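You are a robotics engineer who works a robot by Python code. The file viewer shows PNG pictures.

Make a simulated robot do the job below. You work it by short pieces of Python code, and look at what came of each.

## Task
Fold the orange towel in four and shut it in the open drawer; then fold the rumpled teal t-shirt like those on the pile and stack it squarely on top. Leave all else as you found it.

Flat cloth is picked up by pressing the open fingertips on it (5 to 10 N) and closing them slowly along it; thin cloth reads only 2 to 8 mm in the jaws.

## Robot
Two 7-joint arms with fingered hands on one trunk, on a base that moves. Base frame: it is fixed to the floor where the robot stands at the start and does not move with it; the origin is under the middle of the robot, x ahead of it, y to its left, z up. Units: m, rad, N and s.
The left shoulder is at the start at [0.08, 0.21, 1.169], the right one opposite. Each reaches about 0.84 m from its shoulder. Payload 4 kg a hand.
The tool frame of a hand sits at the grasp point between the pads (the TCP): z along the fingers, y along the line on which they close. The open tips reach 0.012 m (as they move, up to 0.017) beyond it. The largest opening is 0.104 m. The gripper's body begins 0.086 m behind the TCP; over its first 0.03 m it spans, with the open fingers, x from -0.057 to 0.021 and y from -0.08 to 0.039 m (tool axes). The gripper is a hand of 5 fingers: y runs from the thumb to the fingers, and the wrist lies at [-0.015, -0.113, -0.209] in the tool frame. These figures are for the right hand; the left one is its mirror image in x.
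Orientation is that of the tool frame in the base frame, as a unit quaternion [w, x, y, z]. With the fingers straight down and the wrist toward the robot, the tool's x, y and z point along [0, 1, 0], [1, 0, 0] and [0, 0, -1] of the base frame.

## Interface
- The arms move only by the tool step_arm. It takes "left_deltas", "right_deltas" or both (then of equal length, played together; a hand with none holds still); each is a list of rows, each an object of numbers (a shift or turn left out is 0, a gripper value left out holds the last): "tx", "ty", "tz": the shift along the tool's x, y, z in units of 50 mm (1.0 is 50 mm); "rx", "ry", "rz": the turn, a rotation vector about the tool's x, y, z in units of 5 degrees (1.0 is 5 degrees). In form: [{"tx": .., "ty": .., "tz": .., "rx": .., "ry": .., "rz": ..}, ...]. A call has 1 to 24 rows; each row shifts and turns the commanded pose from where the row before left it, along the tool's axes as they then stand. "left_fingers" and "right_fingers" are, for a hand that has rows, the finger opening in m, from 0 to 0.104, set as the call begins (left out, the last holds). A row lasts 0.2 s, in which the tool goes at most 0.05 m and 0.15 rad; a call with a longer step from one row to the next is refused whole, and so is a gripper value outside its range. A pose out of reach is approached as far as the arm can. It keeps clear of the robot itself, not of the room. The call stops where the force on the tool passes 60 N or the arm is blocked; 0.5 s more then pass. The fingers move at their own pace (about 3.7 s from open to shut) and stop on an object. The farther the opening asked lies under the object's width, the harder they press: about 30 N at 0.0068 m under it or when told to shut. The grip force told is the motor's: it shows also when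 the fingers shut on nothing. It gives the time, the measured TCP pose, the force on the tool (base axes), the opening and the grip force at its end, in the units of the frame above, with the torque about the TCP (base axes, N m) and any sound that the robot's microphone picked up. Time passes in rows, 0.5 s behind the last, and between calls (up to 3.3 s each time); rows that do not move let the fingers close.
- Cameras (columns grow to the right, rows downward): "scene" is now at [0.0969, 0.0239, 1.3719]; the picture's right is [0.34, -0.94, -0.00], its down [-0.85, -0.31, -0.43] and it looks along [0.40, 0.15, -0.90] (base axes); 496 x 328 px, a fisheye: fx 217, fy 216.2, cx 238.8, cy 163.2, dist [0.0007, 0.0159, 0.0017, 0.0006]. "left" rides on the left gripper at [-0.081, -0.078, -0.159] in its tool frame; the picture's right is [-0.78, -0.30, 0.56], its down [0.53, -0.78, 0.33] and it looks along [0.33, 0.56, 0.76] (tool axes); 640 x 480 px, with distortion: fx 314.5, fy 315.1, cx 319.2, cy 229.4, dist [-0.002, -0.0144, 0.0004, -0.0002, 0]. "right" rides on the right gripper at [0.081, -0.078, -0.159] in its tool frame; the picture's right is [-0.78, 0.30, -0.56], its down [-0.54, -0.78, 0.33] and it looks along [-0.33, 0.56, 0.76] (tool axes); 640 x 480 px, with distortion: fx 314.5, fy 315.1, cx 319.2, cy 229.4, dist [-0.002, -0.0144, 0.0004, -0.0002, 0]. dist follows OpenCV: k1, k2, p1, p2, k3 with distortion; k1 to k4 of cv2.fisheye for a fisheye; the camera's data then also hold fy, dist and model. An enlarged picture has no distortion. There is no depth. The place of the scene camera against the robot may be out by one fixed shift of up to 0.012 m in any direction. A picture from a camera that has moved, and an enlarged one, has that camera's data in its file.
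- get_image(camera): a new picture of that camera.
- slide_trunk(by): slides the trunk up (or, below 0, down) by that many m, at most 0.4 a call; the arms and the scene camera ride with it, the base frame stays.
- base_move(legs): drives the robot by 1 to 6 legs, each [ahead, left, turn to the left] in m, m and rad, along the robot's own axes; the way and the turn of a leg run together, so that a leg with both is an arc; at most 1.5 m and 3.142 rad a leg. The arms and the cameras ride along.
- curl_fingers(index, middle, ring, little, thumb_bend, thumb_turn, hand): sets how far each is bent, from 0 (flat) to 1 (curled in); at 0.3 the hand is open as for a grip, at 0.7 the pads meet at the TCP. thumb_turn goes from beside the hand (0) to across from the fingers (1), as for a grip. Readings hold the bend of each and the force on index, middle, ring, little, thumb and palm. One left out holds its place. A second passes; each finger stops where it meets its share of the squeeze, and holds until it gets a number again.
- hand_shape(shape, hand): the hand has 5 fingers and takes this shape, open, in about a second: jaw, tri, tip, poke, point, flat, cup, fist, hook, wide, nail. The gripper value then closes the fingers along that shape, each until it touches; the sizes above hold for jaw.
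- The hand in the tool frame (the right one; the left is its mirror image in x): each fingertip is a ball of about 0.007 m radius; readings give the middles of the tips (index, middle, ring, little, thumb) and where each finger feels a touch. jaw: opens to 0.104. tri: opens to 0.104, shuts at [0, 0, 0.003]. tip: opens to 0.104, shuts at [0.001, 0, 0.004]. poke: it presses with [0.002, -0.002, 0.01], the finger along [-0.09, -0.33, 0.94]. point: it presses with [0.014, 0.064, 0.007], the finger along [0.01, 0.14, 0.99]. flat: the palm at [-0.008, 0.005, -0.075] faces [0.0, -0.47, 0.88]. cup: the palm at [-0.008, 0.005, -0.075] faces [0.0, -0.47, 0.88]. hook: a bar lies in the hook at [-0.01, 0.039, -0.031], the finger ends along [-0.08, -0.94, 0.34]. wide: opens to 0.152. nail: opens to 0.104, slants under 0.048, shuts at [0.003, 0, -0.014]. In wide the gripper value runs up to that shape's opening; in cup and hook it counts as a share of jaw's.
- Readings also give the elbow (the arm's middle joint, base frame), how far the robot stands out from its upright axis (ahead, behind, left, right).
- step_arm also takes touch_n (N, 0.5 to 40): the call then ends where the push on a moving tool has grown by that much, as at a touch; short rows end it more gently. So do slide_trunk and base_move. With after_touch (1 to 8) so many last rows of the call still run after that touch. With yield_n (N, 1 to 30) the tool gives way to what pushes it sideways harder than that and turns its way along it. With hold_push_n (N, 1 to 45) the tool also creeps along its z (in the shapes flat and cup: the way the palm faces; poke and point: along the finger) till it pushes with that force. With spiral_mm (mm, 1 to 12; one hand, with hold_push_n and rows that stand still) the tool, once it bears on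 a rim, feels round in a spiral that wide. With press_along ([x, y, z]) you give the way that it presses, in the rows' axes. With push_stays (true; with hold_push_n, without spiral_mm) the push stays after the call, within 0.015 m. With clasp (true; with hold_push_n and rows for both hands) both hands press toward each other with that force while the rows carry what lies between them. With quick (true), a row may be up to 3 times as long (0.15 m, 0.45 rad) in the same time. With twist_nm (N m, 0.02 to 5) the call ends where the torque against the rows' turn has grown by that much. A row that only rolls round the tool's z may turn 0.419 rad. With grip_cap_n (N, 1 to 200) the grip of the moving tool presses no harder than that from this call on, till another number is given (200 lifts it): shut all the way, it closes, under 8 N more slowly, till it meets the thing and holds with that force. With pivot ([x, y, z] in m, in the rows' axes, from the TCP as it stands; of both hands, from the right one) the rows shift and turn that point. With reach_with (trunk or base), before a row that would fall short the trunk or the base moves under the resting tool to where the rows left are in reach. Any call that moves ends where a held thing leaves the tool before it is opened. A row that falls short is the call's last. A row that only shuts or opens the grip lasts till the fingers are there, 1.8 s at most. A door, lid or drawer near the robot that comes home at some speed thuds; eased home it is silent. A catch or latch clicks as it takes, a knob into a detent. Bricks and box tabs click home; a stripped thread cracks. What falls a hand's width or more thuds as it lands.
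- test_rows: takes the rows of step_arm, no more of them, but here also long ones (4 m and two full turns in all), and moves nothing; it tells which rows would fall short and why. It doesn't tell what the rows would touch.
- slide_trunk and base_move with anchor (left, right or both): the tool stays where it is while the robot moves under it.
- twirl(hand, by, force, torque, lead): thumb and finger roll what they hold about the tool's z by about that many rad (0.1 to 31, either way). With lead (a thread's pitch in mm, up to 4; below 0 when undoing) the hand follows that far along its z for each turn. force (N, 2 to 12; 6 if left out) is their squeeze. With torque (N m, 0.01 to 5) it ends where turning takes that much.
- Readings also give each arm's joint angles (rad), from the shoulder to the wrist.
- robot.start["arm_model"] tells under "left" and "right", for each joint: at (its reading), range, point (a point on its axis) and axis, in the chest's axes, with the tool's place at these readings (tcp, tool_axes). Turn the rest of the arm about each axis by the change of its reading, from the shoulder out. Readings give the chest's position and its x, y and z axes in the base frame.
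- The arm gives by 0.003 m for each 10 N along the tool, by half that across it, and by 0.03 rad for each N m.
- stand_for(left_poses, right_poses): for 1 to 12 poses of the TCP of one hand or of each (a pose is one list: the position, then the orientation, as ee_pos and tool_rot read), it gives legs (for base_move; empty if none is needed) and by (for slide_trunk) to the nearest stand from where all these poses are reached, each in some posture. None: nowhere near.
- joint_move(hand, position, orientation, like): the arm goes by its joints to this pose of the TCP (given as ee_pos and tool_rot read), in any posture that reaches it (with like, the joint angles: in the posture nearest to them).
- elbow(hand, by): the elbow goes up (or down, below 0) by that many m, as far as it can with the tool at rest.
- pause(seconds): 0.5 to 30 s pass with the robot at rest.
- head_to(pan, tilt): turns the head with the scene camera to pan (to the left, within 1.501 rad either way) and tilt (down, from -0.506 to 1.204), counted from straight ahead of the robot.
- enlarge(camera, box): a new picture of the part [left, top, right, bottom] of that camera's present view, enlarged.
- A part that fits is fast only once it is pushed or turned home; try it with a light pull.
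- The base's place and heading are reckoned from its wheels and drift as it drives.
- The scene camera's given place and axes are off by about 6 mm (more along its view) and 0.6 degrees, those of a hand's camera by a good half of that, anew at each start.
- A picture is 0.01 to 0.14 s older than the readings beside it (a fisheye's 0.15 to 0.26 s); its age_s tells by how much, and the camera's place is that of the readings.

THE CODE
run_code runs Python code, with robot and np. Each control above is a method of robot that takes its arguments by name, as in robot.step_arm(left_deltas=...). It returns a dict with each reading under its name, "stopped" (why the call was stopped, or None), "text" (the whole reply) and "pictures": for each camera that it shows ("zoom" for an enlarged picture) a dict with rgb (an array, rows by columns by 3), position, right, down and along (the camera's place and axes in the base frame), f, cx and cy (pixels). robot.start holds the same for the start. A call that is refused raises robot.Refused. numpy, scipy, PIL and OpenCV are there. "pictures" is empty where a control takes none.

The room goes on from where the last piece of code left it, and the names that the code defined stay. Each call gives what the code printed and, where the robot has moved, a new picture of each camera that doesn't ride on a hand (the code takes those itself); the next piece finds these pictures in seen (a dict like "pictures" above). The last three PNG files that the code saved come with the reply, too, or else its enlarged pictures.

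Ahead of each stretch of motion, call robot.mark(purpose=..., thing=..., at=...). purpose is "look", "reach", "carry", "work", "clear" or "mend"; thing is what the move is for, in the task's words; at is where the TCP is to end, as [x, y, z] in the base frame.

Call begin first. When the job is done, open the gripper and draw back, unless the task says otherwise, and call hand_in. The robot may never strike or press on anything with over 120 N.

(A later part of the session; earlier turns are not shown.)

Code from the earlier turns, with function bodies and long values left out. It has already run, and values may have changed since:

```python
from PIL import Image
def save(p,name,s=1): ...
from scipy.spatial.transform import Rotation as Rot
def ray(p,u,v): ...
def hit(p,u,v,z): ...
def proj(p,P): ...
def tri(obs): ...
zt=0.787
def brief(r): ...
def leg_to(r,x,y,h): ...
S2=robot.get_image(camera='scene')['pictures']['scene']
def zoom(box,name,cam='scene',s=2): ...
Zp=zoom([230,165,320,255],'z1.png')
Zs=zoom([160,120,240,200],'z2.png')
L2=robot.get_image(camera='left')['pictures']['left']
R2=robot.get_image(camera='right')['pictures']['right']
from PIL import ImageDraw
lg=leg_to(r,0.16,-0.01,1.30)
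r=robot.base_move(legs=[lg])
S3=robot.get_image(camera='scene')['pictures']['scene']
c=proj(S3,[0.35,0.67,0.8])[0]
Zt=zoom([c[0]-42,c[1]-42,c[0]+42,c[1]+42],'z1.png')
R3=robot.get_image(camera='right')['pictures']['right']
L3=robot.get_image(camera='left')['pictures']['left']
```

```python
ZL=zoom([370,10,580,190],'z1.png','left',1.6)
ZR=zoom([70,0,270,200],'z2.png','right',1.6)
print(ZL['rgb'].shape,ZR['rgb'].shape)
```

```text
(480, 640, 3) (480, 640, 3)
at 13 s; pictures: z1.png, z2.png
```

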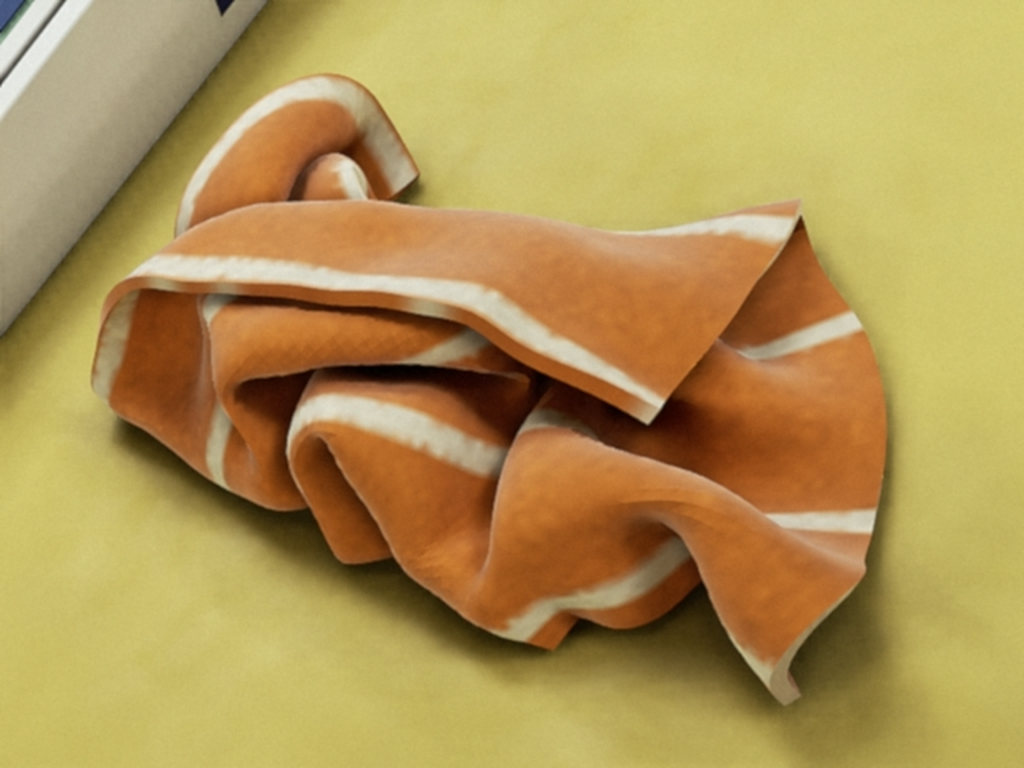

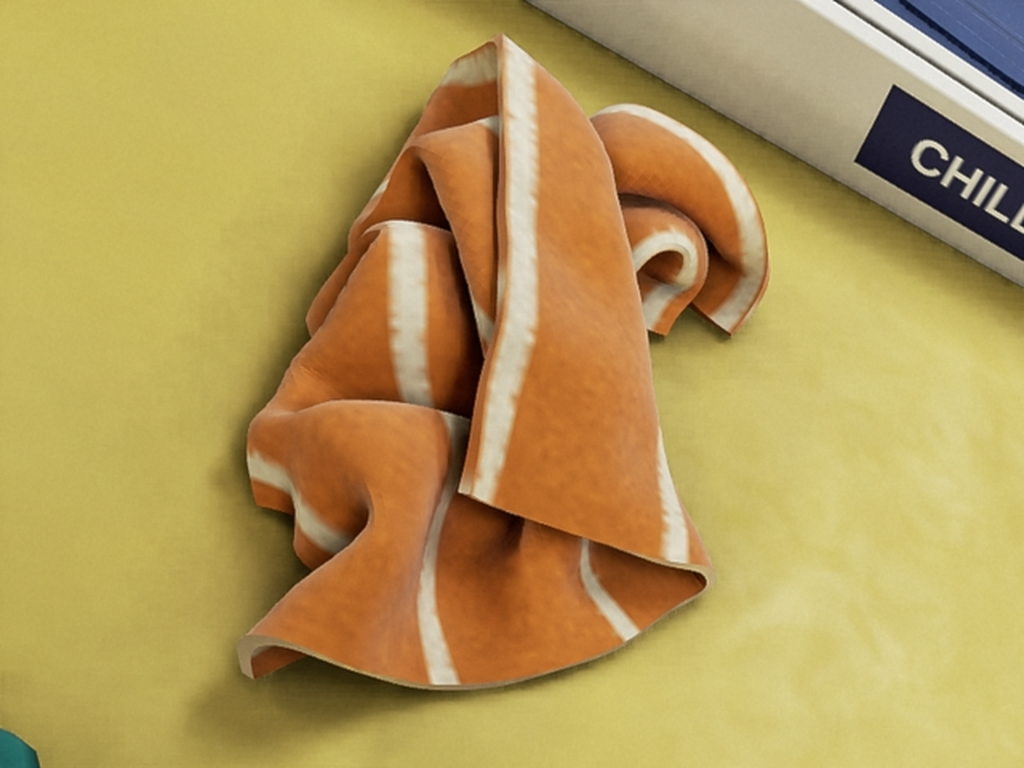

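```python
def T3(a,b,c):
    obs=[]
    if a: obs.append((Zt,a[0]/2,a[1]/2))
    if b: obs.append((ZL,b[0]/1.6,b[1]/1.6))
    if c: obs.append((ZR,c[0]/1.6,c[1]/1.6))
    X,e=tri(obs); return X.round(4),e
pts=dict(A=((465,651),(650,424),(460,492)),s1=((477,647),(654,415),(482,498)),s2=((636,588),(778,240),(676,562)),fold=((673,580),(801,202),(714,575)),s3=((646,672),(857,322),(630,637)),s4=((549,811),(873,521),(443,685)),B=((424,897),(785,706),(248,679)),
 kink=((420,485),(480,298),(503,343)),far=((528,343),(420,175),(731,336)),q=((331,766),(553,650),(256,504)))
P={}
for k,v in pts.items():
    P[k],e=T3(*v); print(k,P[k],e)
for a,b in (('A','s1'),('s1','s2'),('s2','fold'),('fold','s3'),('s3','s4'),('s4','B')): print(a,b,np.linalg.norm(P[a]-P[b]).round(3))
ZL2=zoom([510,130,570,185],'z1.png','left',1.2)
ZR2=zoom([80,140,140,190],'z2.png','right',1.2)
c=proj(S3,P['B'])[0]
Zt2=zoom([c[0]-20,c[1]-28,c[0]+20,c[1]+12],'z3.png')
```

```text
A [0.3112 0.5779 0.8363] [0.004, 0.0051, 0.0014]
s1 [0.317  0.5825 0.8307] [0.0037, 0.0054, 0.0021]
s2 [0.3821 0.5998 0.8188] [0.0035, 0.0049, 0.0018]
fold [0.3974 0.6045 0.8142] [0.0019, 0.0036, 0.0019]
s3 [0.3766 0.5712 0.8047] [0.0046, 0.0053, 0.0008]
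s4 [0.3259 0.5244 0.8076] [0.0039, 0.0046, 0.0009]
B [0.276  0.5073 0.8007] [0.0039, 0.0047, 0.001]
kink [0.3096 0.6294 0.8617] [0.0079, 0.0031, 0.0052]
far [0.3809 0.7399 0.7996] [0.0034, 0.0047, 0.0013]
q [0.258  0.567  0.8012] [0.0031, 0.0046, 0.0016]
A s1 0.009
s1 s2 0.068
s2 fold 0.017
fold s3 0.04
s3 s4 0.069
s4 B 0.053
at 13 s; pictures: z1.png, z2.png, z3.png
```

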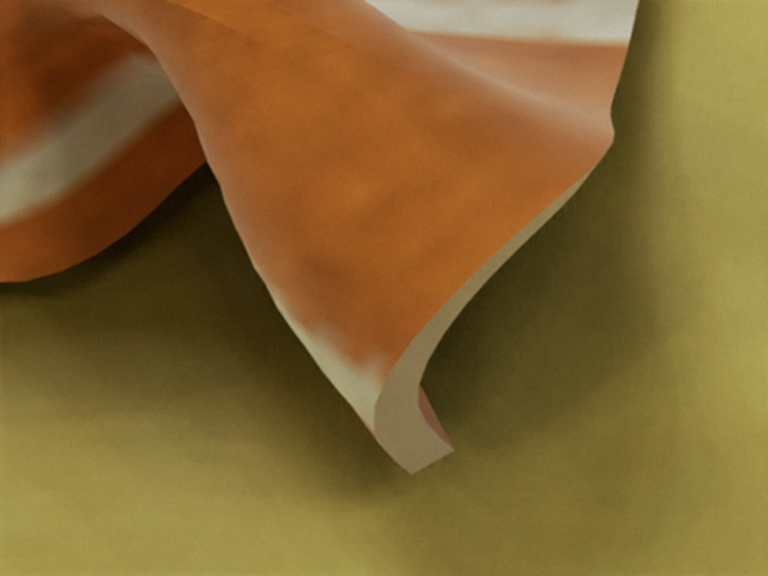

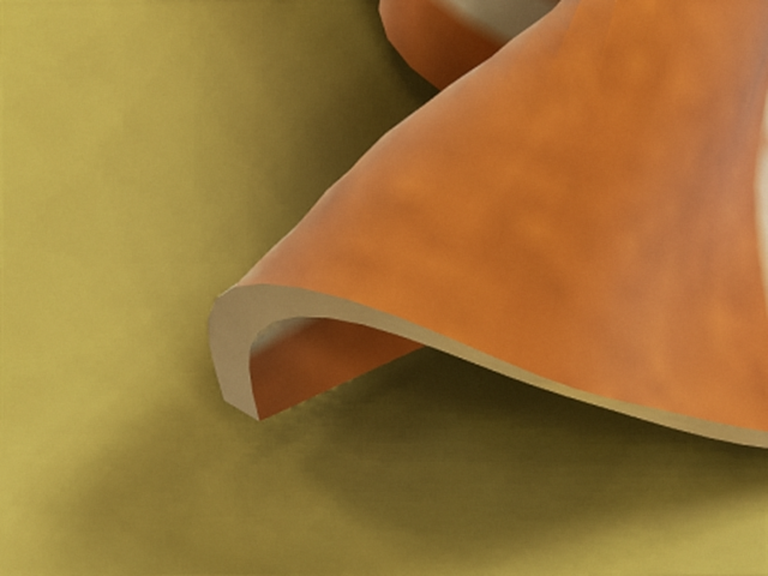

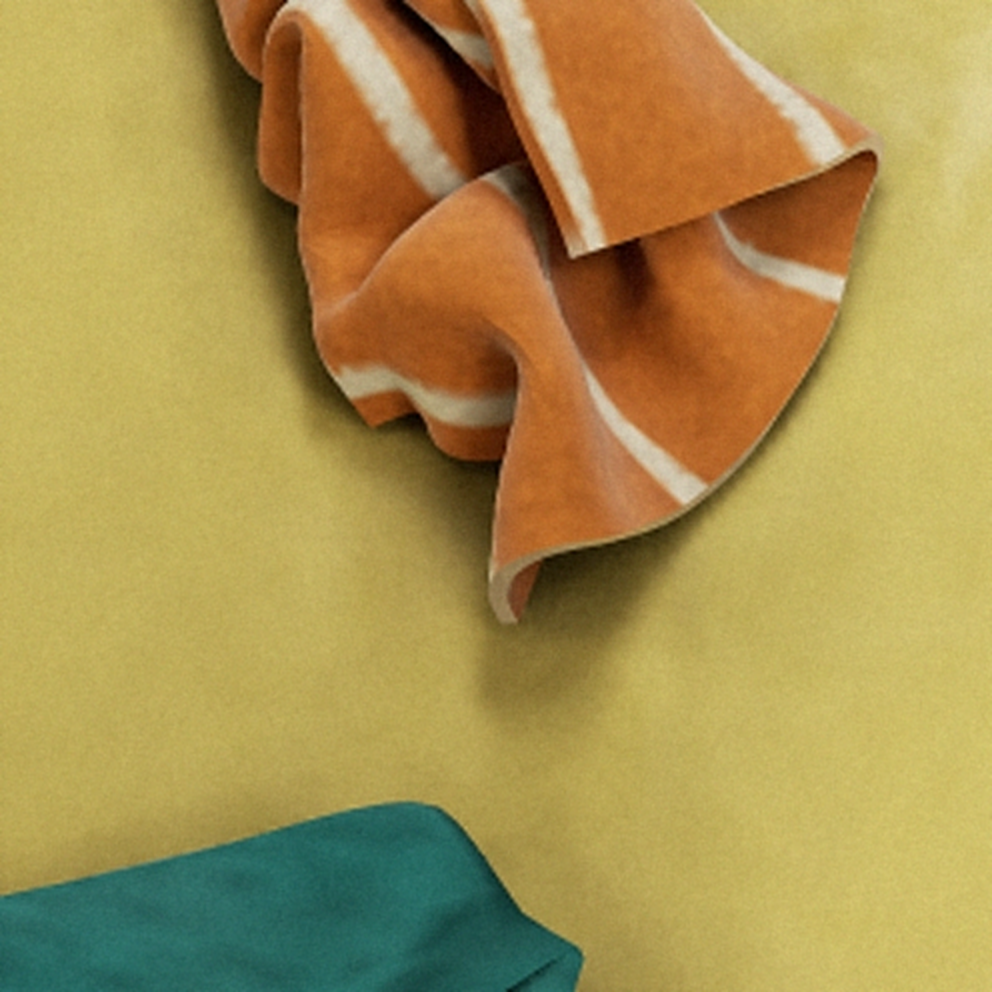

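```python
from scipy.interpolate import CubicSpline, PchipInterpolator
from scipy.spatial.transform import Slerp
ST={'r':r}
def upd(x):
    if 'left_ee_pos' in x: ST['r']=x
    return x
def q2R(q): return Rot.from_quat([q[1],q[2],q[3],q[0]]).as_matrix()
def R2q(R): q=Rot.from_matrix(R).as_quat(); return [q[3],q[0],q[1],q[2]]
def pose(h): x=ST['r']; return np.array(x[h+'_ee_pos']),q2R(x[h+'_tool_rot'])
def ori(psi,pitch=0,roll=0):
    # psi rad: heading of tool y; pitch deg: fingers tilt toward tool y; roll deg: fingers tilt toward tool x
    c,s=np.cos(psi),np.sin(psi)
    R=np.array([[-s,c,0],[c,s,0],[0,0,-1.]]).T
    return R@Rot.from_euler('x',-pitch,degrees=True).as_matrix()@Rot.from_euler('y',roll,degrees=True).as_matrix()
def dense(p0,R0,wps,smooth=True):
    Ps=[np.array(p0,float)];Rs=[R0]
    for w in wps:
        Ps.append(np.array(w[0],float)); Rs.append(Rs[-1] if w[1] is None else w[1])
    return np.array(Ps),Rs
def seglen(Ps,Rs,v,w):
    return np.array([max(np.linalg.norm(Ps[i+1]-Ps[i])/v,Rot.from_matrix(Rs[i].T@Rs[i+1]).magnitude()/w,1e-3) for i in range(len(Ps)-1)])
def plan(left=None,right=None,v=0.04,w=0.12,n=None,ease=True,linear=False,start=None,hold=0):
    H={k:dense(*(start[k] if start and k in start else pose(k)),x) for k,x in (('left',left),('right',right)) if x}
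    L={k:seglen(*H[k],v,w) for k in H}
    if len(H)==2 and len(L['left'])==len(L['right']):
        m=np.maximum(L['left'],L['right']); L={k:m for k in L}
    N=n or int(np.ceil(max(l.sum() for l in L.values())+(1.5 if ease else 0)))
    while True:
        out={};ok=True;traj={}
        if ease and N>=4:
            sp=np.ones(N); sp[0]=sp[-1]=0.45; 
            if N>=8: sp[1]=sp[-2]=0.85
        else: sp=np.ones(N)
        s=np.r_[0,np.cumsum(sp)]/sp.sum(); s[-1]=1
        for k,(Ps,Rs) in H.items():
            t=np.r_[0,np.cumsum(L[k])]/L[k].sum(); t[-1]=1
            pp=np.stack([np.interp(s,t,Ps[:,j]) for j in range(3)],1) if (linear or len(Ps)==2) else PchipInterpolator(t,Ps)(s)
            RR=Slerp(t,Rot.from_matrix(np.array(Rs)))(np.clip(s,0,1)).as_matrix()
            rows=[]
            for i in range(N):
                d=RR[i].T@(pp[i+1]-pp[i]); a=Rot.from_matrix(RR[i].T@RR[i+1]).as_rotvec()
                if np.linalg.norm(d)>0.0495 or np.linalg.norm(a)>0.148: ok=False
                d=d/0.05;a=np.degrees(a)/5
                rows.append(dict(tx=float(d[0]),ty=float(d[1]),tz=float(d[2]),rx=float(a[0]),ry=float(a[1]),rz=float(a[2])))
            out[k+'_deltas']=rows+[dict(tx=0.)]*hold; traj[k]=(pp,RR)
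        if ok: break
        N+=1
    ST['traj']=traj
    return out
def test(**kw):
    o=plan(**kw); n=len(next(iter(o.values())))
    if n>24: print('rows',n,'>24'); 
    t=robot.test_rows(**{k:x[:24] for k,x in o.items()}); print(n,'rows:',t['text']); return t
def go(left=None,right=None,v=0.04,w=0.12,n=None,ease=True,linear=False,hold=0,lf=None,rf=None,quiet=False,**kw):
    o=plan(left,right,v,w,n,ease,linear,hold=hold); N=len(next(iter(o.values())))
    k=int(np.ceil(N/24)); b=np.linspace(0,N,k+1).round().astype(int)
    for i in range(k):
        a={kk:x[b[i]:b[i+1]] for kk,x in o.items()}
        if i==0:
            if lf is not None: a['left_fingers']=lf
            if rf is not None: a['right_fingers']=rf
        x=upd(robot.step_arm(**a,**kw))
        if x['stopped']: break
    if not quiet: brief(x)
    for h,wp in (('left',left),('right',right)):
        if wp and not quiet:
            e=np.array(x[h+'_ee_pos'])-np.array(wp[-1][0]); print(h,'err',e.round(4),'roterr',round(np.degrees(Rot.from_matrix(ST['traj'][h][1][-1].T@pose(h)[1]).magnitude()),1),'rows',N)
    return x
def pic(c): return robot.get_image(camera=c)['pictures'][c]
def zat(P,half,name,cam='scene',s=2):
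    p=pic(cam); c=proj(p,P)[0]; Hh,W=p['rgb'].shape[:2]
    hx=half if cam=='scene' else half*4/3
    b=[max(0,c[0]-hx),max(0,c[1]-half),min(W,c[0]+hx),min(Hh,c[1]+half)]
    return zoom(b,name,cam,s)
print(T3((425,597),(545,415),(455,420)), T3((505,655),(725,345),(518,528)))
e1=P['fold']-P['A']; e1/=np.linalg.norm(e1)
RA=ori(1.8,35)
gA=P['A']+0.018*e1+0.022*np.array([np.cos(1.8),np.sin(1.8),0]); gA[2]=0.832; print(gA)
preA=gA-RA[:,2]*0.075
test(right=[(preA,RA),(gA,RA)])
```

```text
(array([0.3028, 0.6051, 0.8353]), [0.0037, 0.0047, 0.0011]) (array([0.3276, 0.5676, 0.8478]), [0.0059, 0.0023, 0.0039])
[0.32290726 0.60447977 0.832     ]
11 rows: every row is in reach
right fingertips at the last pose, as now bent (base frame): [[0.305, 0.65, 0.864], [0.321, 0.655, 0.864], [0.338, 0.657, 0.867], [0.356, 0.648, 0.881], [0.333, 0.558, 0.797]]
at 13 s; pictures: scene
```

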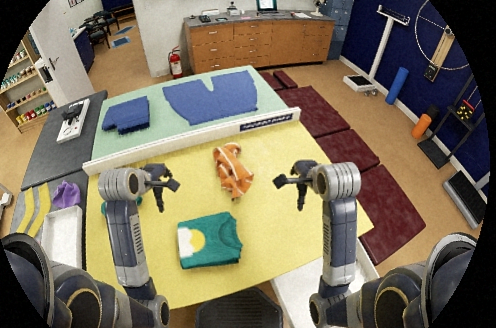

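```python
def tips(h):
    p,R=pose(h); return p+np.array(ST['r'][h+'_fingertips'])@R.T
def overlay(z,pts,s=2,rad=0.007,col='red'):
    im=Image.fromarray(z['rgb']).resize((int(z['rgb'].shape[1]*s),int(z['rgb'].shape[0]*s)),Image.LANCZOS); d=ImageDraw.Draw(im)
    for X in np.atleast_2d(pts):
        u,v=(proj(z,X)[0]+0.5)*s
        if not np.isfinite(u): continue
        rr=max(2,rad*z['f']*s/((X-z['position'])@z['along']))
        d.ellipse([u-rr,v-rr,u+rr,v+rr],outline=col)
    return im
ims=[]
for h in('left','right'):
    T=tips(h); row=[]
    for i in (0,4):
        z=zat(T[i],45,'tmp.png',h); row.append(np.array(overlay(z,T,0.8)))
    z=zat(T[[0,4]].mean(0),32,'tmp.png'); row.append(np.array(overlay(z,T,384/496))[:384])
    ims.append(np.hstack([x[:383] for x in row]))
Image.fromarray(np.vstack(ims)).save('tmp.png')
```

```text
at 13 s; pictures: tmp.png
```

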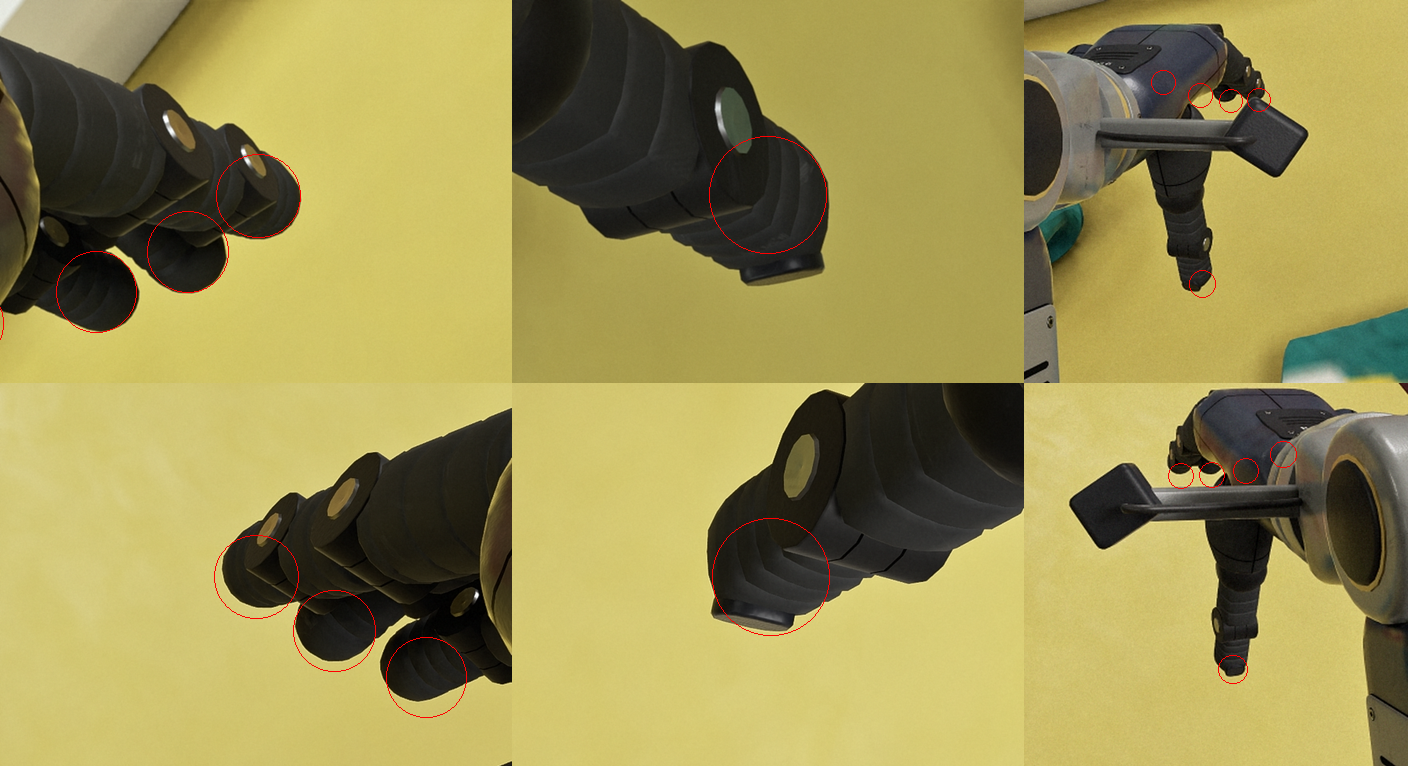

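```python
robot.mark(purpose='reach',thing='orange towel',at=gA.round(3).tolist())
preA=gA-RA[:,2]*0.06-0.012*np.array([np.cos(1.8),np.sin(1.8),0])
r=go(right=[(preA,RA)],rf=0.038)
print(tips('right').round(3))
R4=pic('right'); save(R4,'right.png',1.5)
ZL=zat(P['A'],70,'z1.png','left',1.6)
```

```text
{'t': 16.0, 'stopped': None, 'left_ee_pos': [0.0641, 0.4687, 1.0278], 'left_ft_force': [-2.3, -1.3, 0.1], 'left_opening': 0.1037, 'right_ee_pos': [0.3325, 0.5589, 0.8827], 'right_ft_force': [-0.8, -1.3, 0.3], 'right_opening': 0.0386, 'robot x, y, heading': [0.1571, -0.0051, 1.297]}
  > right joints allow a turn about the tool's z of: [0.0, -3.491]
right err [-0.001  -0.0004  0.0016] roterr 0.2 rows 9
[[0.322 0.581 0.895]
 [0.337 0.585 0.894]
 [0.354 0.587 0.899]
 [0.37  0.585 0.909]
 [0.337 0.539 0.865]]
at 16 s; pictures: scene, right.png, z1.png
```

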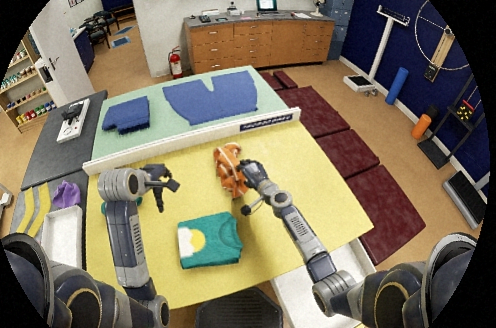

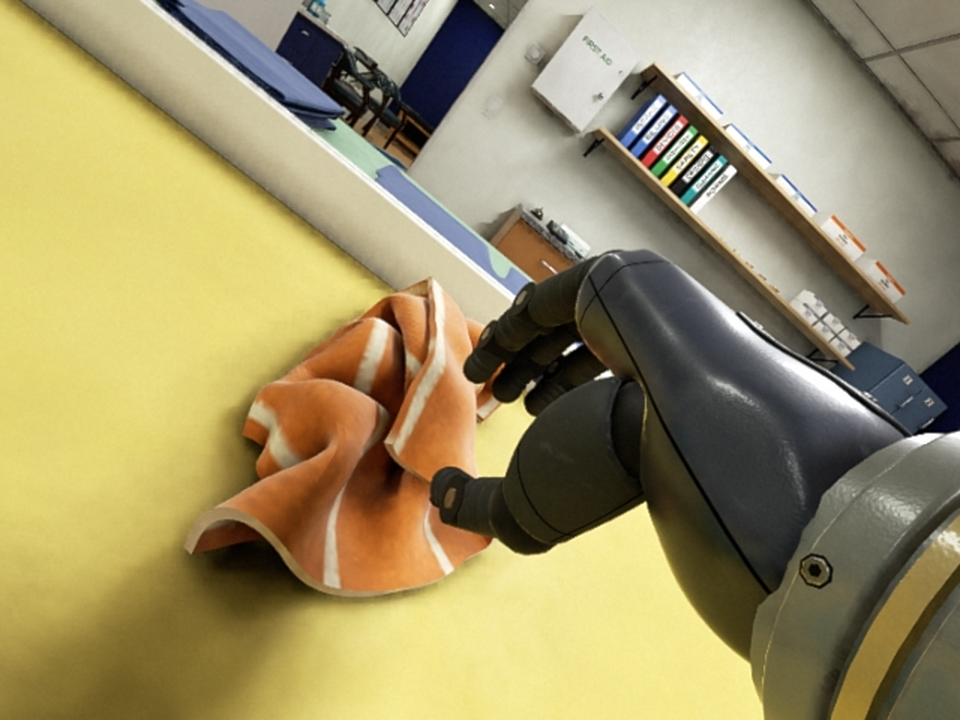

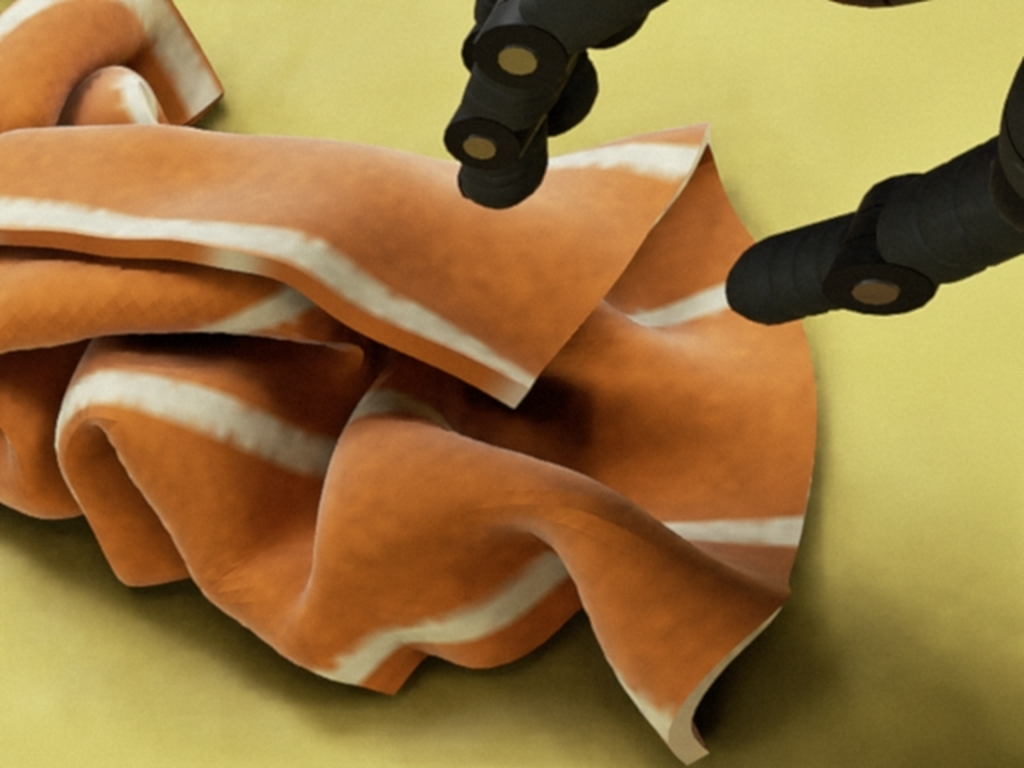

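```python
ZR4=zat(P['A'],70,'z2.png','right',1.6)
print('A',tri([(R4,385/1.5,443/1.5),(ZL,513/1.6,408/1.6)]), tri([(R4,385/1.5,443/1.5),(ZR,460/1.6,492/1.6)]))
print('B',tri([(R4,191/1.5,554/1.5),(ZL,700/1.6,760/1.6)]),tri([(R4,191/1.5,554/1.5),(ZR,252/1.6,679/1.6)]))
print('s4',tri([(R4,333/1.5,588/1.5),(ZL,803/1.6,527/1.6)]),tri([(R4,333/1.5,588/1.5),(ZR,443/1.6,685/1.6)]))
print('s3',tri([(R4,448/1.5,570/1.5),(ZR,630/1.6,637/1.6)]))
```

```text
A (array([0.30774098, 0.57069333, 0.84328735]), [0.002, 0.002]) (array([0.31115147, 0.57728444, 0.83982337]), [0.0013, 0.0013])
B (array([0.27509045, 0.50237779, 0.80928506]), [0.0031, 0.0031]) (array([0.27799145, 0.50435112, 0.81006866]), [0.0012, 0.0012])
s4 (array([0.32250016, 0.51883669, 0.81535627]), [0.0019, 0.0019]) (array([0.32596127, 0.52456404, 0.80979756]), [0.0009, 0.0009])
s3 (array([0.37598499, 0.57279618, 0.80556269]), [0.0017, 0.0017])
at 16 s; pictures: z2.png
```

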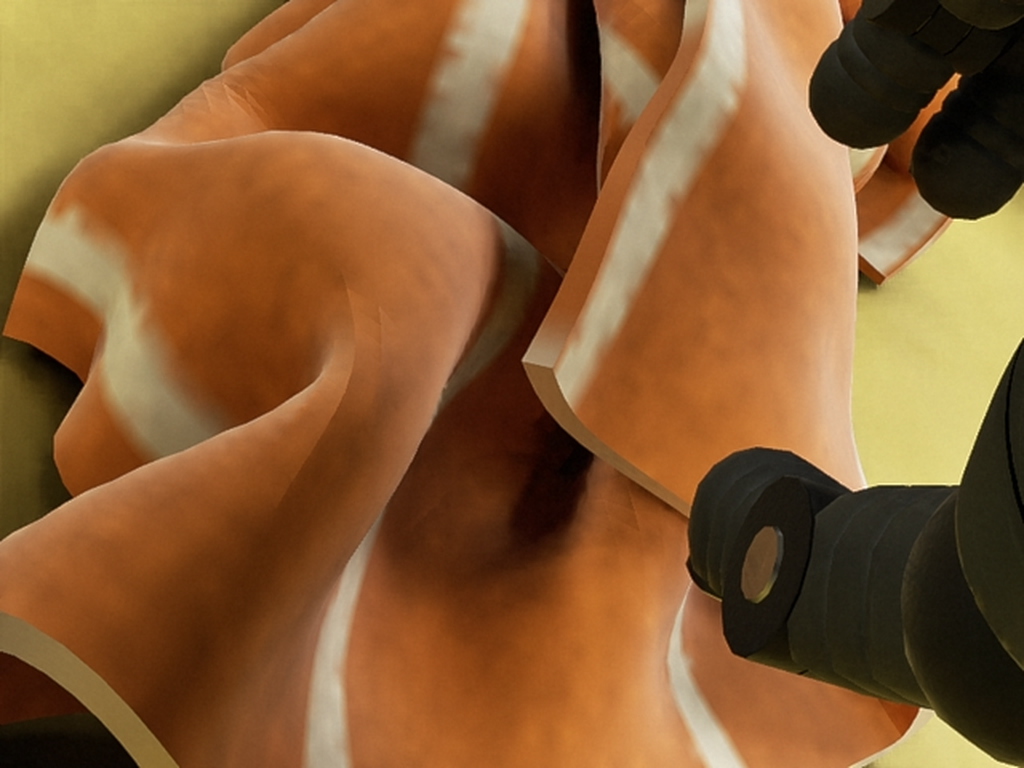

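```python
RA=ori(1.68,36)
th=np.array(ST['r']['right_fingertips'][4])
w1=np.array([0.328,0.561,0.822])-RA@th; w2=np.array([0.324,0.583,0.815])-RA@th
print(w1,w2)
robot.mark(purpose='reach',thing='orange towel',at=w2.round(3).tolist())
r=go(right=[(w1,RA),(w2,RA)],v=0.015)
print(tips('right').round(3), r['right_finger forces'])
ZR4=zat(w2,80,'z2.png','right',1.4)
ZL=zat(w2,60,'z1.png','left',1.4)
```

```text
[0.32590295 0.58104426 0.83985609] [0.32190295 0.60304426 0.83285609]
{'t': 18.4, 'stopped': None, 'left_ee_pos': [0.0639, 0.4688, 1.0277], 'left_ft_force': [-2.2, -1.1, 0.0], 'left_opening': 0.1037, 'right_ee_pos': [0.3225, 0.6027, 0.8319], 'right_ft_force': [-1.9, -0.6, -0.2], 'right_opening': 0.0386, 'robot x, y, heading': [0.1571, -0.0051, 1.297]}
  > right joints allow a turn about the tool's z of: [0.349, -1.571]
right err [ 0.0006 -0.0003 -0.001 ] roterr 0.1 rows 7
[[0.314 0.626 0.844]
 [0.331 0.628 0.843]
 [0.347 0.628 0.848]
 [0.363 0.624 0.858]
 [0.325 0.583 0.814]] [0.0, 0.1, 0.0, 0.0, 0.0, 0.0]
at 18 s; pictures: scene, z2.png, z1.png
```

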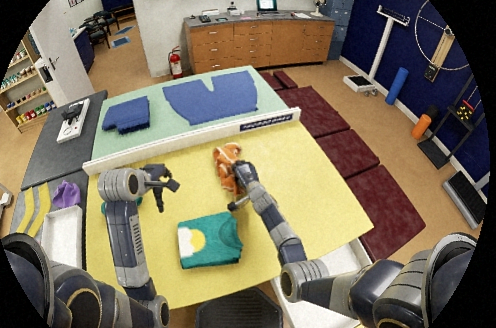

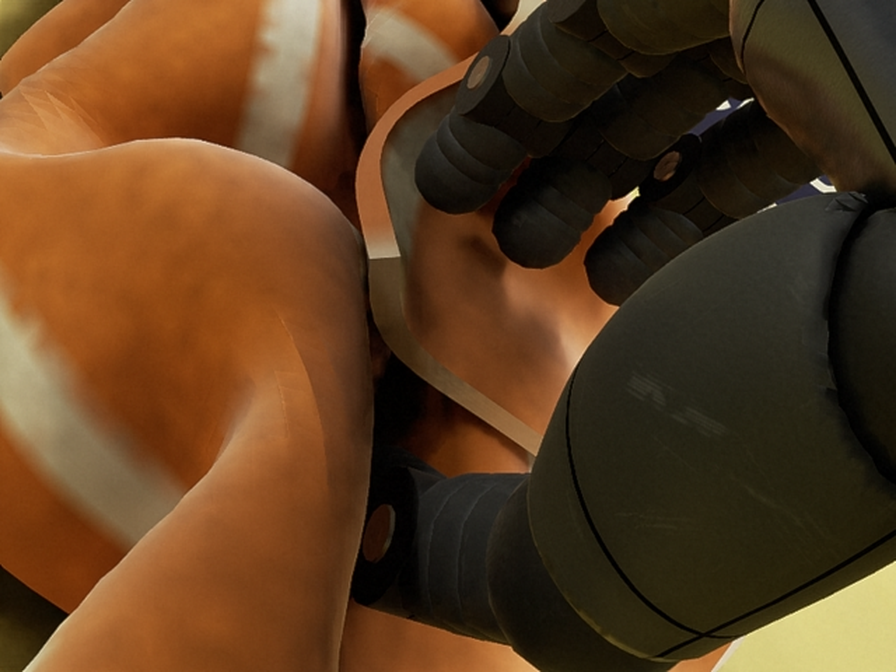

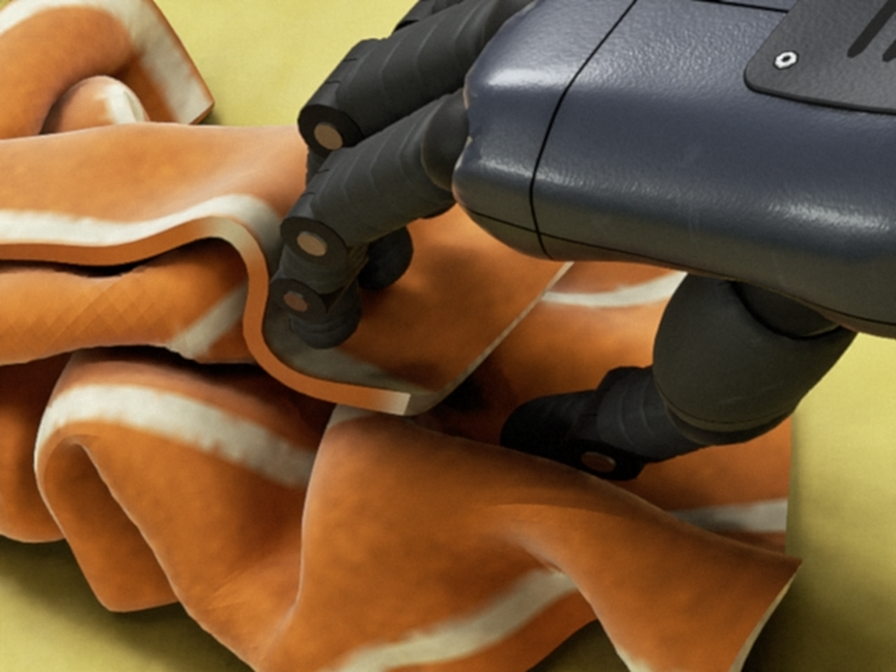

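```python
def still(h,n=1,**kw):
    a={}
    for hh in ([h] if isinstance(h,str) else h): a[hh+'_deltas']=[dict(tx=0.)]*n
    x=upd(robot.step_arm(**a,**kw)); brief(x); return x
def grip(h):
    x=ST['r']; print(h,'open',x[h+'_opening'],'force',x[h+'_finger_force'],x[h+'_finger forces'],'tips',np.array(x[h+'_fingertips']).round(4).tolist())
r=still('right',1,right_fingers=0.0); grip('right')
ZR4=zat(w2,80,'z2.png','right',1.4)
ZL=zat(w2,60,'z1.png','left',1.4)
```

```text
{'t': 21.3, 'stopped': None, 'left_ee_pos': [0.0639, 0.4688, 1.0277], 'left_ft_force': [-2.2, -1.1, 0.0], 'left_opening': 0.1037, 'right_ee_pos': [0.3227, 0.6025, 0.8323], 'right_ft_force': [-2.4, 0.0, -0.8], 'right_opening': 0.0, 'robot x, y, heading': [0.1571, -0.0051, 1.297]}
  > right joints allow a turn about the tool's z of: [0.349, -1.571]
right open 0.0 force 30.3 [0.0, 0.0, 0.0, 0.1, 0.0, 0.1] tips [[0.0062, 0.004, 0.0051], [-0.0118, 0.0001, 0.0036], [-0.0272, -0.0001, 0.0012], [-0.0438, 0.0019, -0.0116], [0.0002, -0.0075, 0.0033]]
at 22 s; pictures: scene, z2.png, z1.png
```

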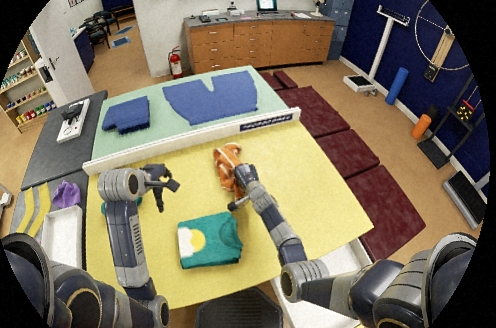

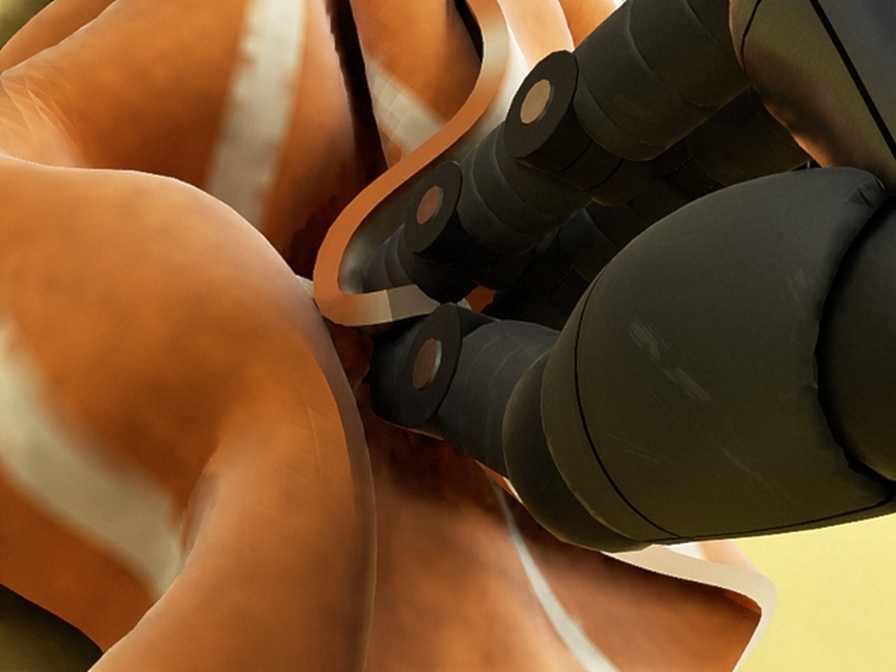

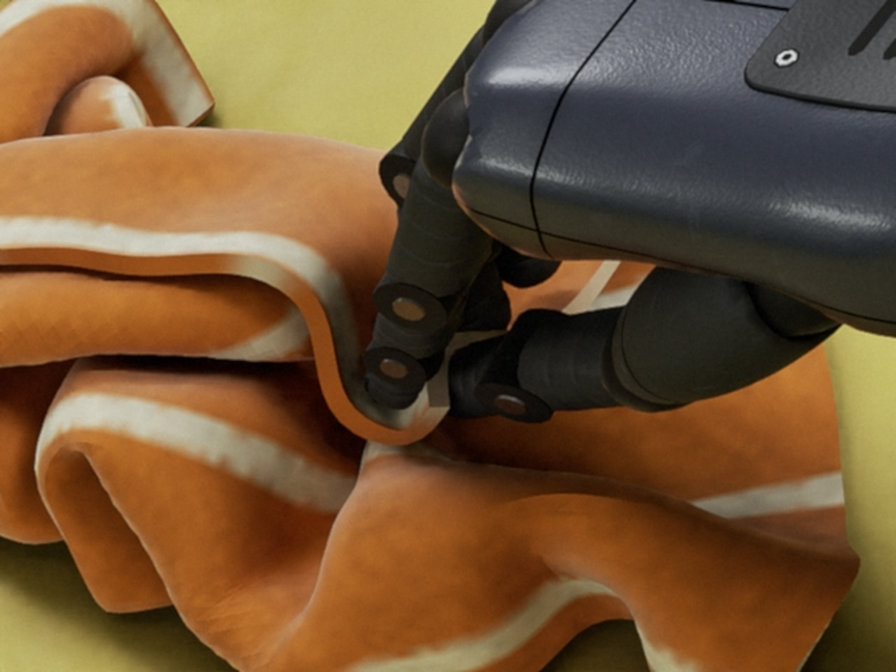

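```python
RA2=ori(1.45,36)
robot.mark(purpose='work',thing='orange towel',at=[0.49,0.575,0.885])
r=go(right=[([0.345,0.595,0.875],ori(1.62,36)),([0.42,0.585,0.90],ori(1.53,36)),([0.49,0.575,0.885],RA2)],v=0.022)
Zt=zat([0.37,0.63,0.8],45,'z3.png')
ZL=zat([0.33,0.58,0.8],90,'z1.png','left',1.6)
R4=pic('right'); save(R4,'right.png',1.5)
```

```text
{'t': 24.4, 'stopped': None, 'left_ee_pos': [0.0642, 0.4687, 1.0278], 'left_ft_force': [-2.2, -1.4, 0.0], 'left_opening': 0.1037, 'right_ee_pos': [0.4898, 0.5752, 0.8845], 'right_ft_force': [-2.3, -1.3, -0.2], 'right_opening': 0.0, 'robot x, y, heading': [0.1571, -0.0051, 1.297]}
  > right joints allow a turn about the tool's z of: [0.0, -3.316]
right err [-0.0002  0.0002 -0.0005] roterr 0.3 rows 11
at 25 s; pictures: scene, z3.png, z1.png, right.png
```

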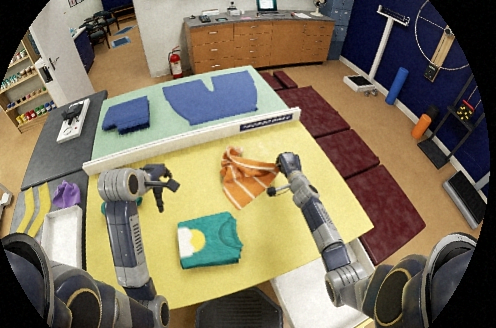

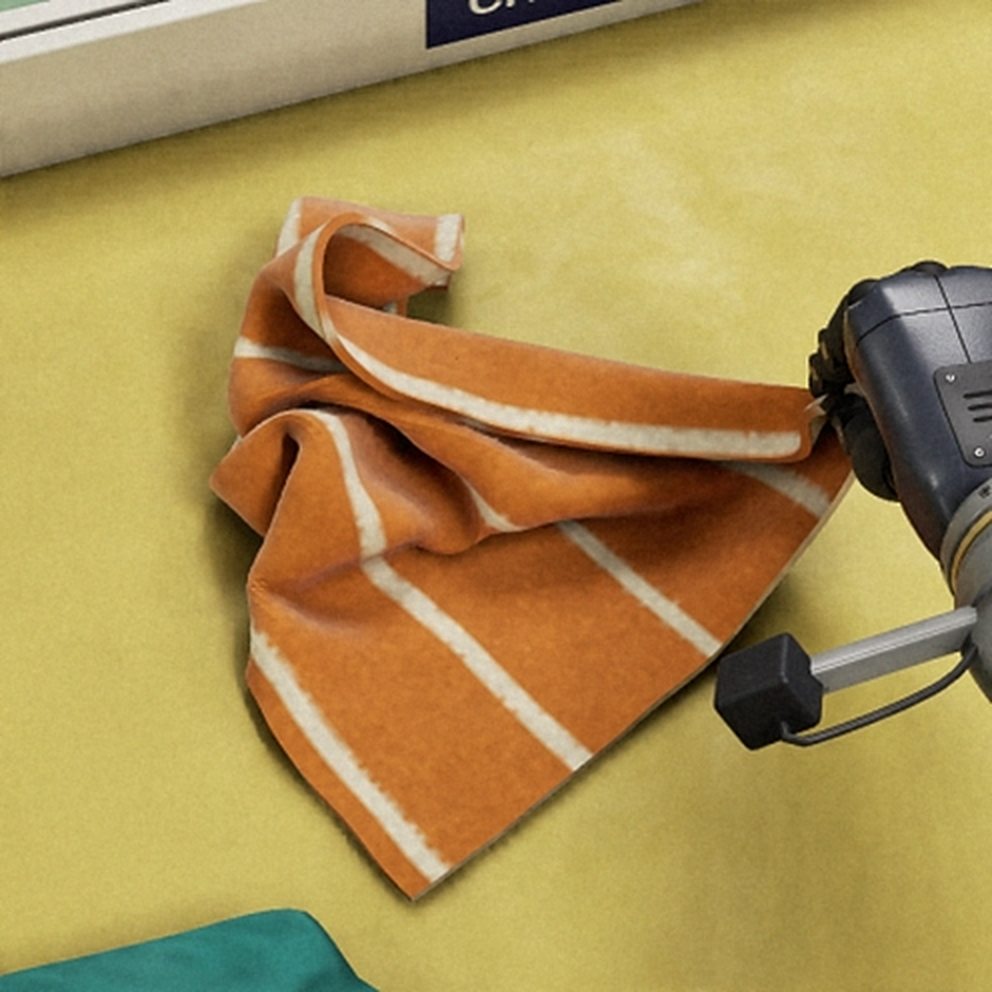

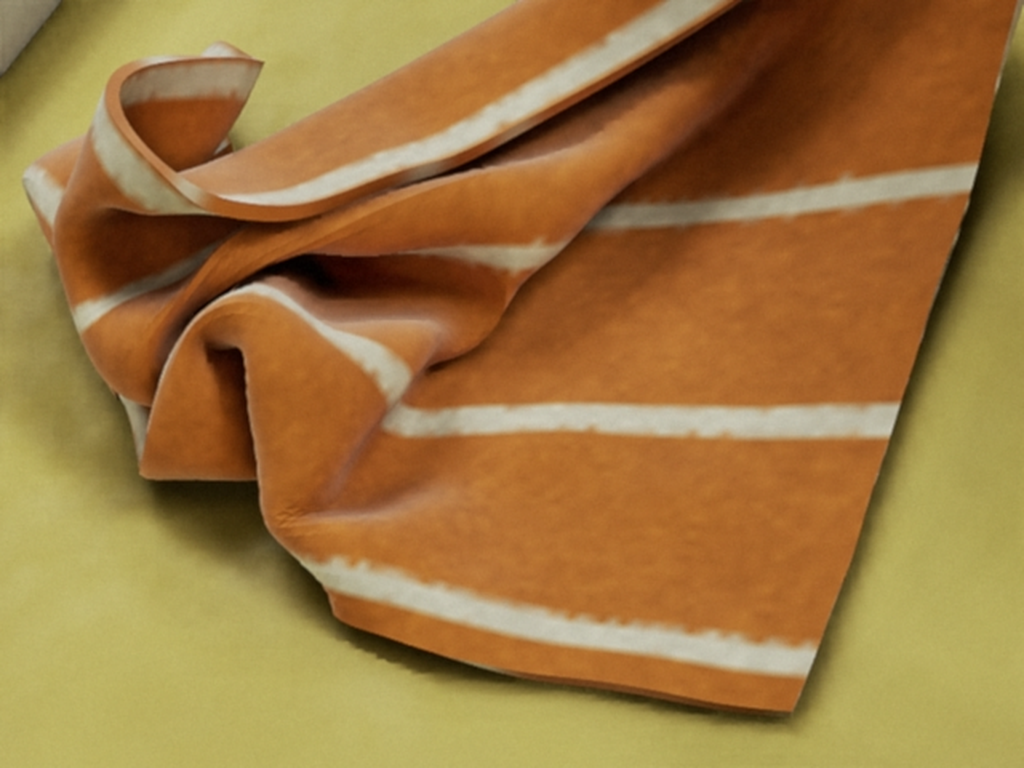

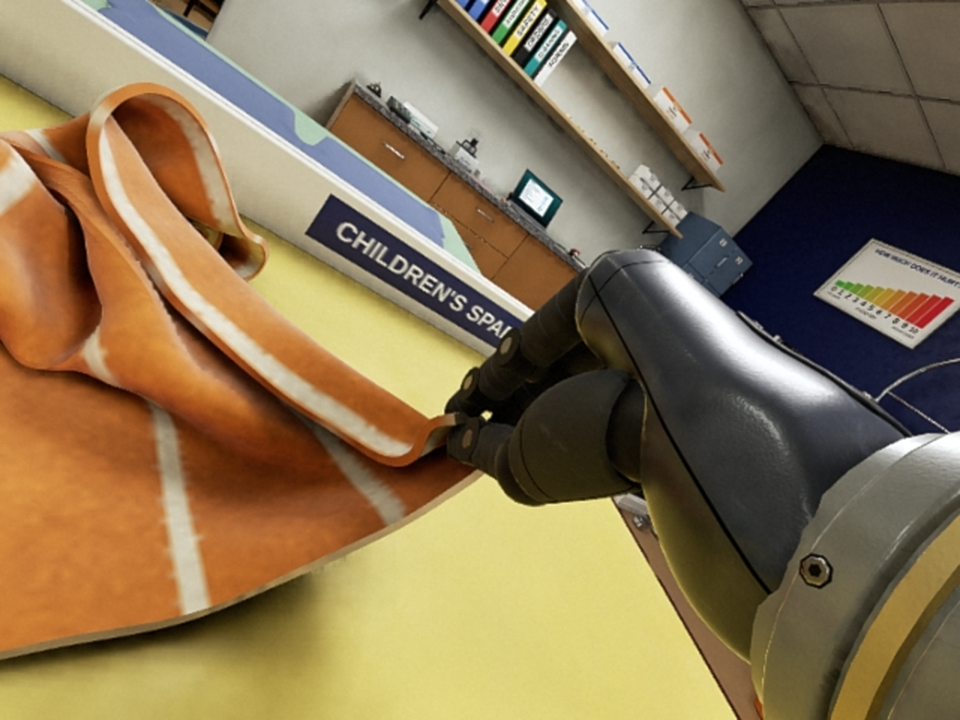

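```python
B,e=tri([(Zt,413/2,901/2),(ZL,793/1.6,714/1.6)]); print(B,e)
s4,e=tri([(Zt,583/2,763/2),(ZL,895/1.6,421/1.6)]); print(s4,e)
s3,e=tri([(Zt,716/2,650/2),(ZL,974/1.6,178/1.6),(R4,194/1.5,613/1.5)]); print(s3,e)
lq,e=tri([(Zt,246/2,678/2),(ZL,337/1.6,620/1.6)]); print(lq,e)
def u2(a): return np.array([np.cos(a),np.sin(a),0])
es=(s4-B); es[2]=0; es/=np.linalg.norm(es); el=np.array([-es[1],es[0],0]); print(np.arctan2(es[1],es[0]))
psi=1.65
thumb=B+0.014*es-0.010*el
gB=thumb+u2(psi)*0.028; gB[2]=0.80; print(gB)
RB=ori(psi,3)
def campos(h,p,R): return p+R@np.array([0.081 if h=='right' else -0.081,-0.078,-0.159])
pR=np.array([0.50,0.575,0.885]); RR_=ori(1.9,36)
print(campos('left',gB,RB),campos('right',pR,RR_))
test(left=[(gB+[-0.06,0,0.12],ori(1.5,3)),(gB+[0,0,0.03],RB),(gB,RB)],right=[(pR,RR_),(pR,RR_),(pR,RR_)])
```

```text
[0.2849437  0.45817911 0.80988576] [0.0033, 0.0033]
[0.36078422 0.49385593 0.80932363] [0.004, 0.004]
[0.42508663 0.52530273 0.81121993] [0.0042, 0.0049, 0.0007]
[0.24888251 0.5630408  0.81038107] [0.0031, 0.0031]
0.4397039882856673
[0.29965332 0.48300196 0.8       ]
[0.38722075 0.40346651 0.95469989] [0.47396429 0.40065969 0.96778645]
11 rows: every row is in reach
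left fingertips at the last pose, as now bent (base frame): [[0.301, 0.54, 0.801], [0.284, 0.54, 0.8], [0.267, 0.539, 0.804], [0.253, 0.534, 0.823], [0.304, 0.423, 0.795]]
right fingertips at the last pose, as now bent (base frame): [[0.492, 0.579, 0.884], [0.51, 0.581, 0.882], [0.525, 0.584, 0.885], [0.542, 0.584, 0.896], [0.501, 0.571, 0.879]]
at 25 s; pictures: scene
```

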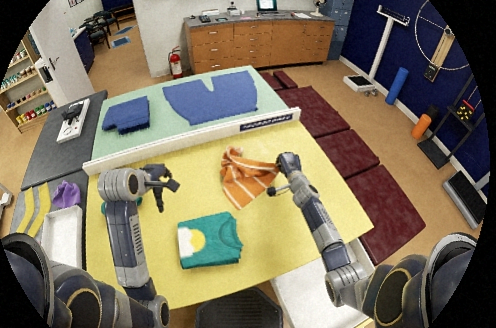

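```python
psi=1.6; RB=ori(psi,3); gB=thumb+u2(psi)*0.028; gB[2]=0.845
robot.mark(purpose='reach',thing='orange towel',at=[round(gB[0],3),round(gB[1],3),0.81])
p0,R0_=pose('right')
r=go(left=[(gB+[-0.05,0,0.10],ori(1.52,3)),(gB,RB)],right=[(pR,ori(1.87,36)),(pR,ori(1.87,36))],lf=0.046)
print(tips('left').round(3))
L5=pic('left'); save(L5,'left.png',1.5)
ZL5=zat(B+[0.01,0.02,0],80,'z1.png','left',1.6)
```

```text
{'t': 27.8, 'stopped': None, 'left_ee_pos': [0.3008, 0.482, 0.8462], 'left_ft_force': [-0.5, -2.2, -0.6], 'left_opening': 0.0462, 'right_ee_pos': [0.5002, 0.5748, 0.8852], 'right_ft_force': [-1.0, -2.7, -0.3], 'right_opening': 0.0, 'robot x, y, heading': [0.1571, -0.0051, 1.297]}
  > left joints allow a turn about the tool's z of: [2.618, -1.222]
  > right joints allow a turn about the tool's z of: [3.491, -0.873]
left err [-0.0003 -0.0011  0.0012] roterr 0.4 rows 10
right err [ 0.0002 -0.0002  0.0002] roterr 0.4 rows 10
[[0.306 0.513 0.844]
 [0.289 0.512 0.844]
 [0.273 0.512 0.847]
 [0.257 0.513 0.86 ]
 [0.301 0.452 0.842]]
at 30 s; pictures: scene, left.png, z1.png
```

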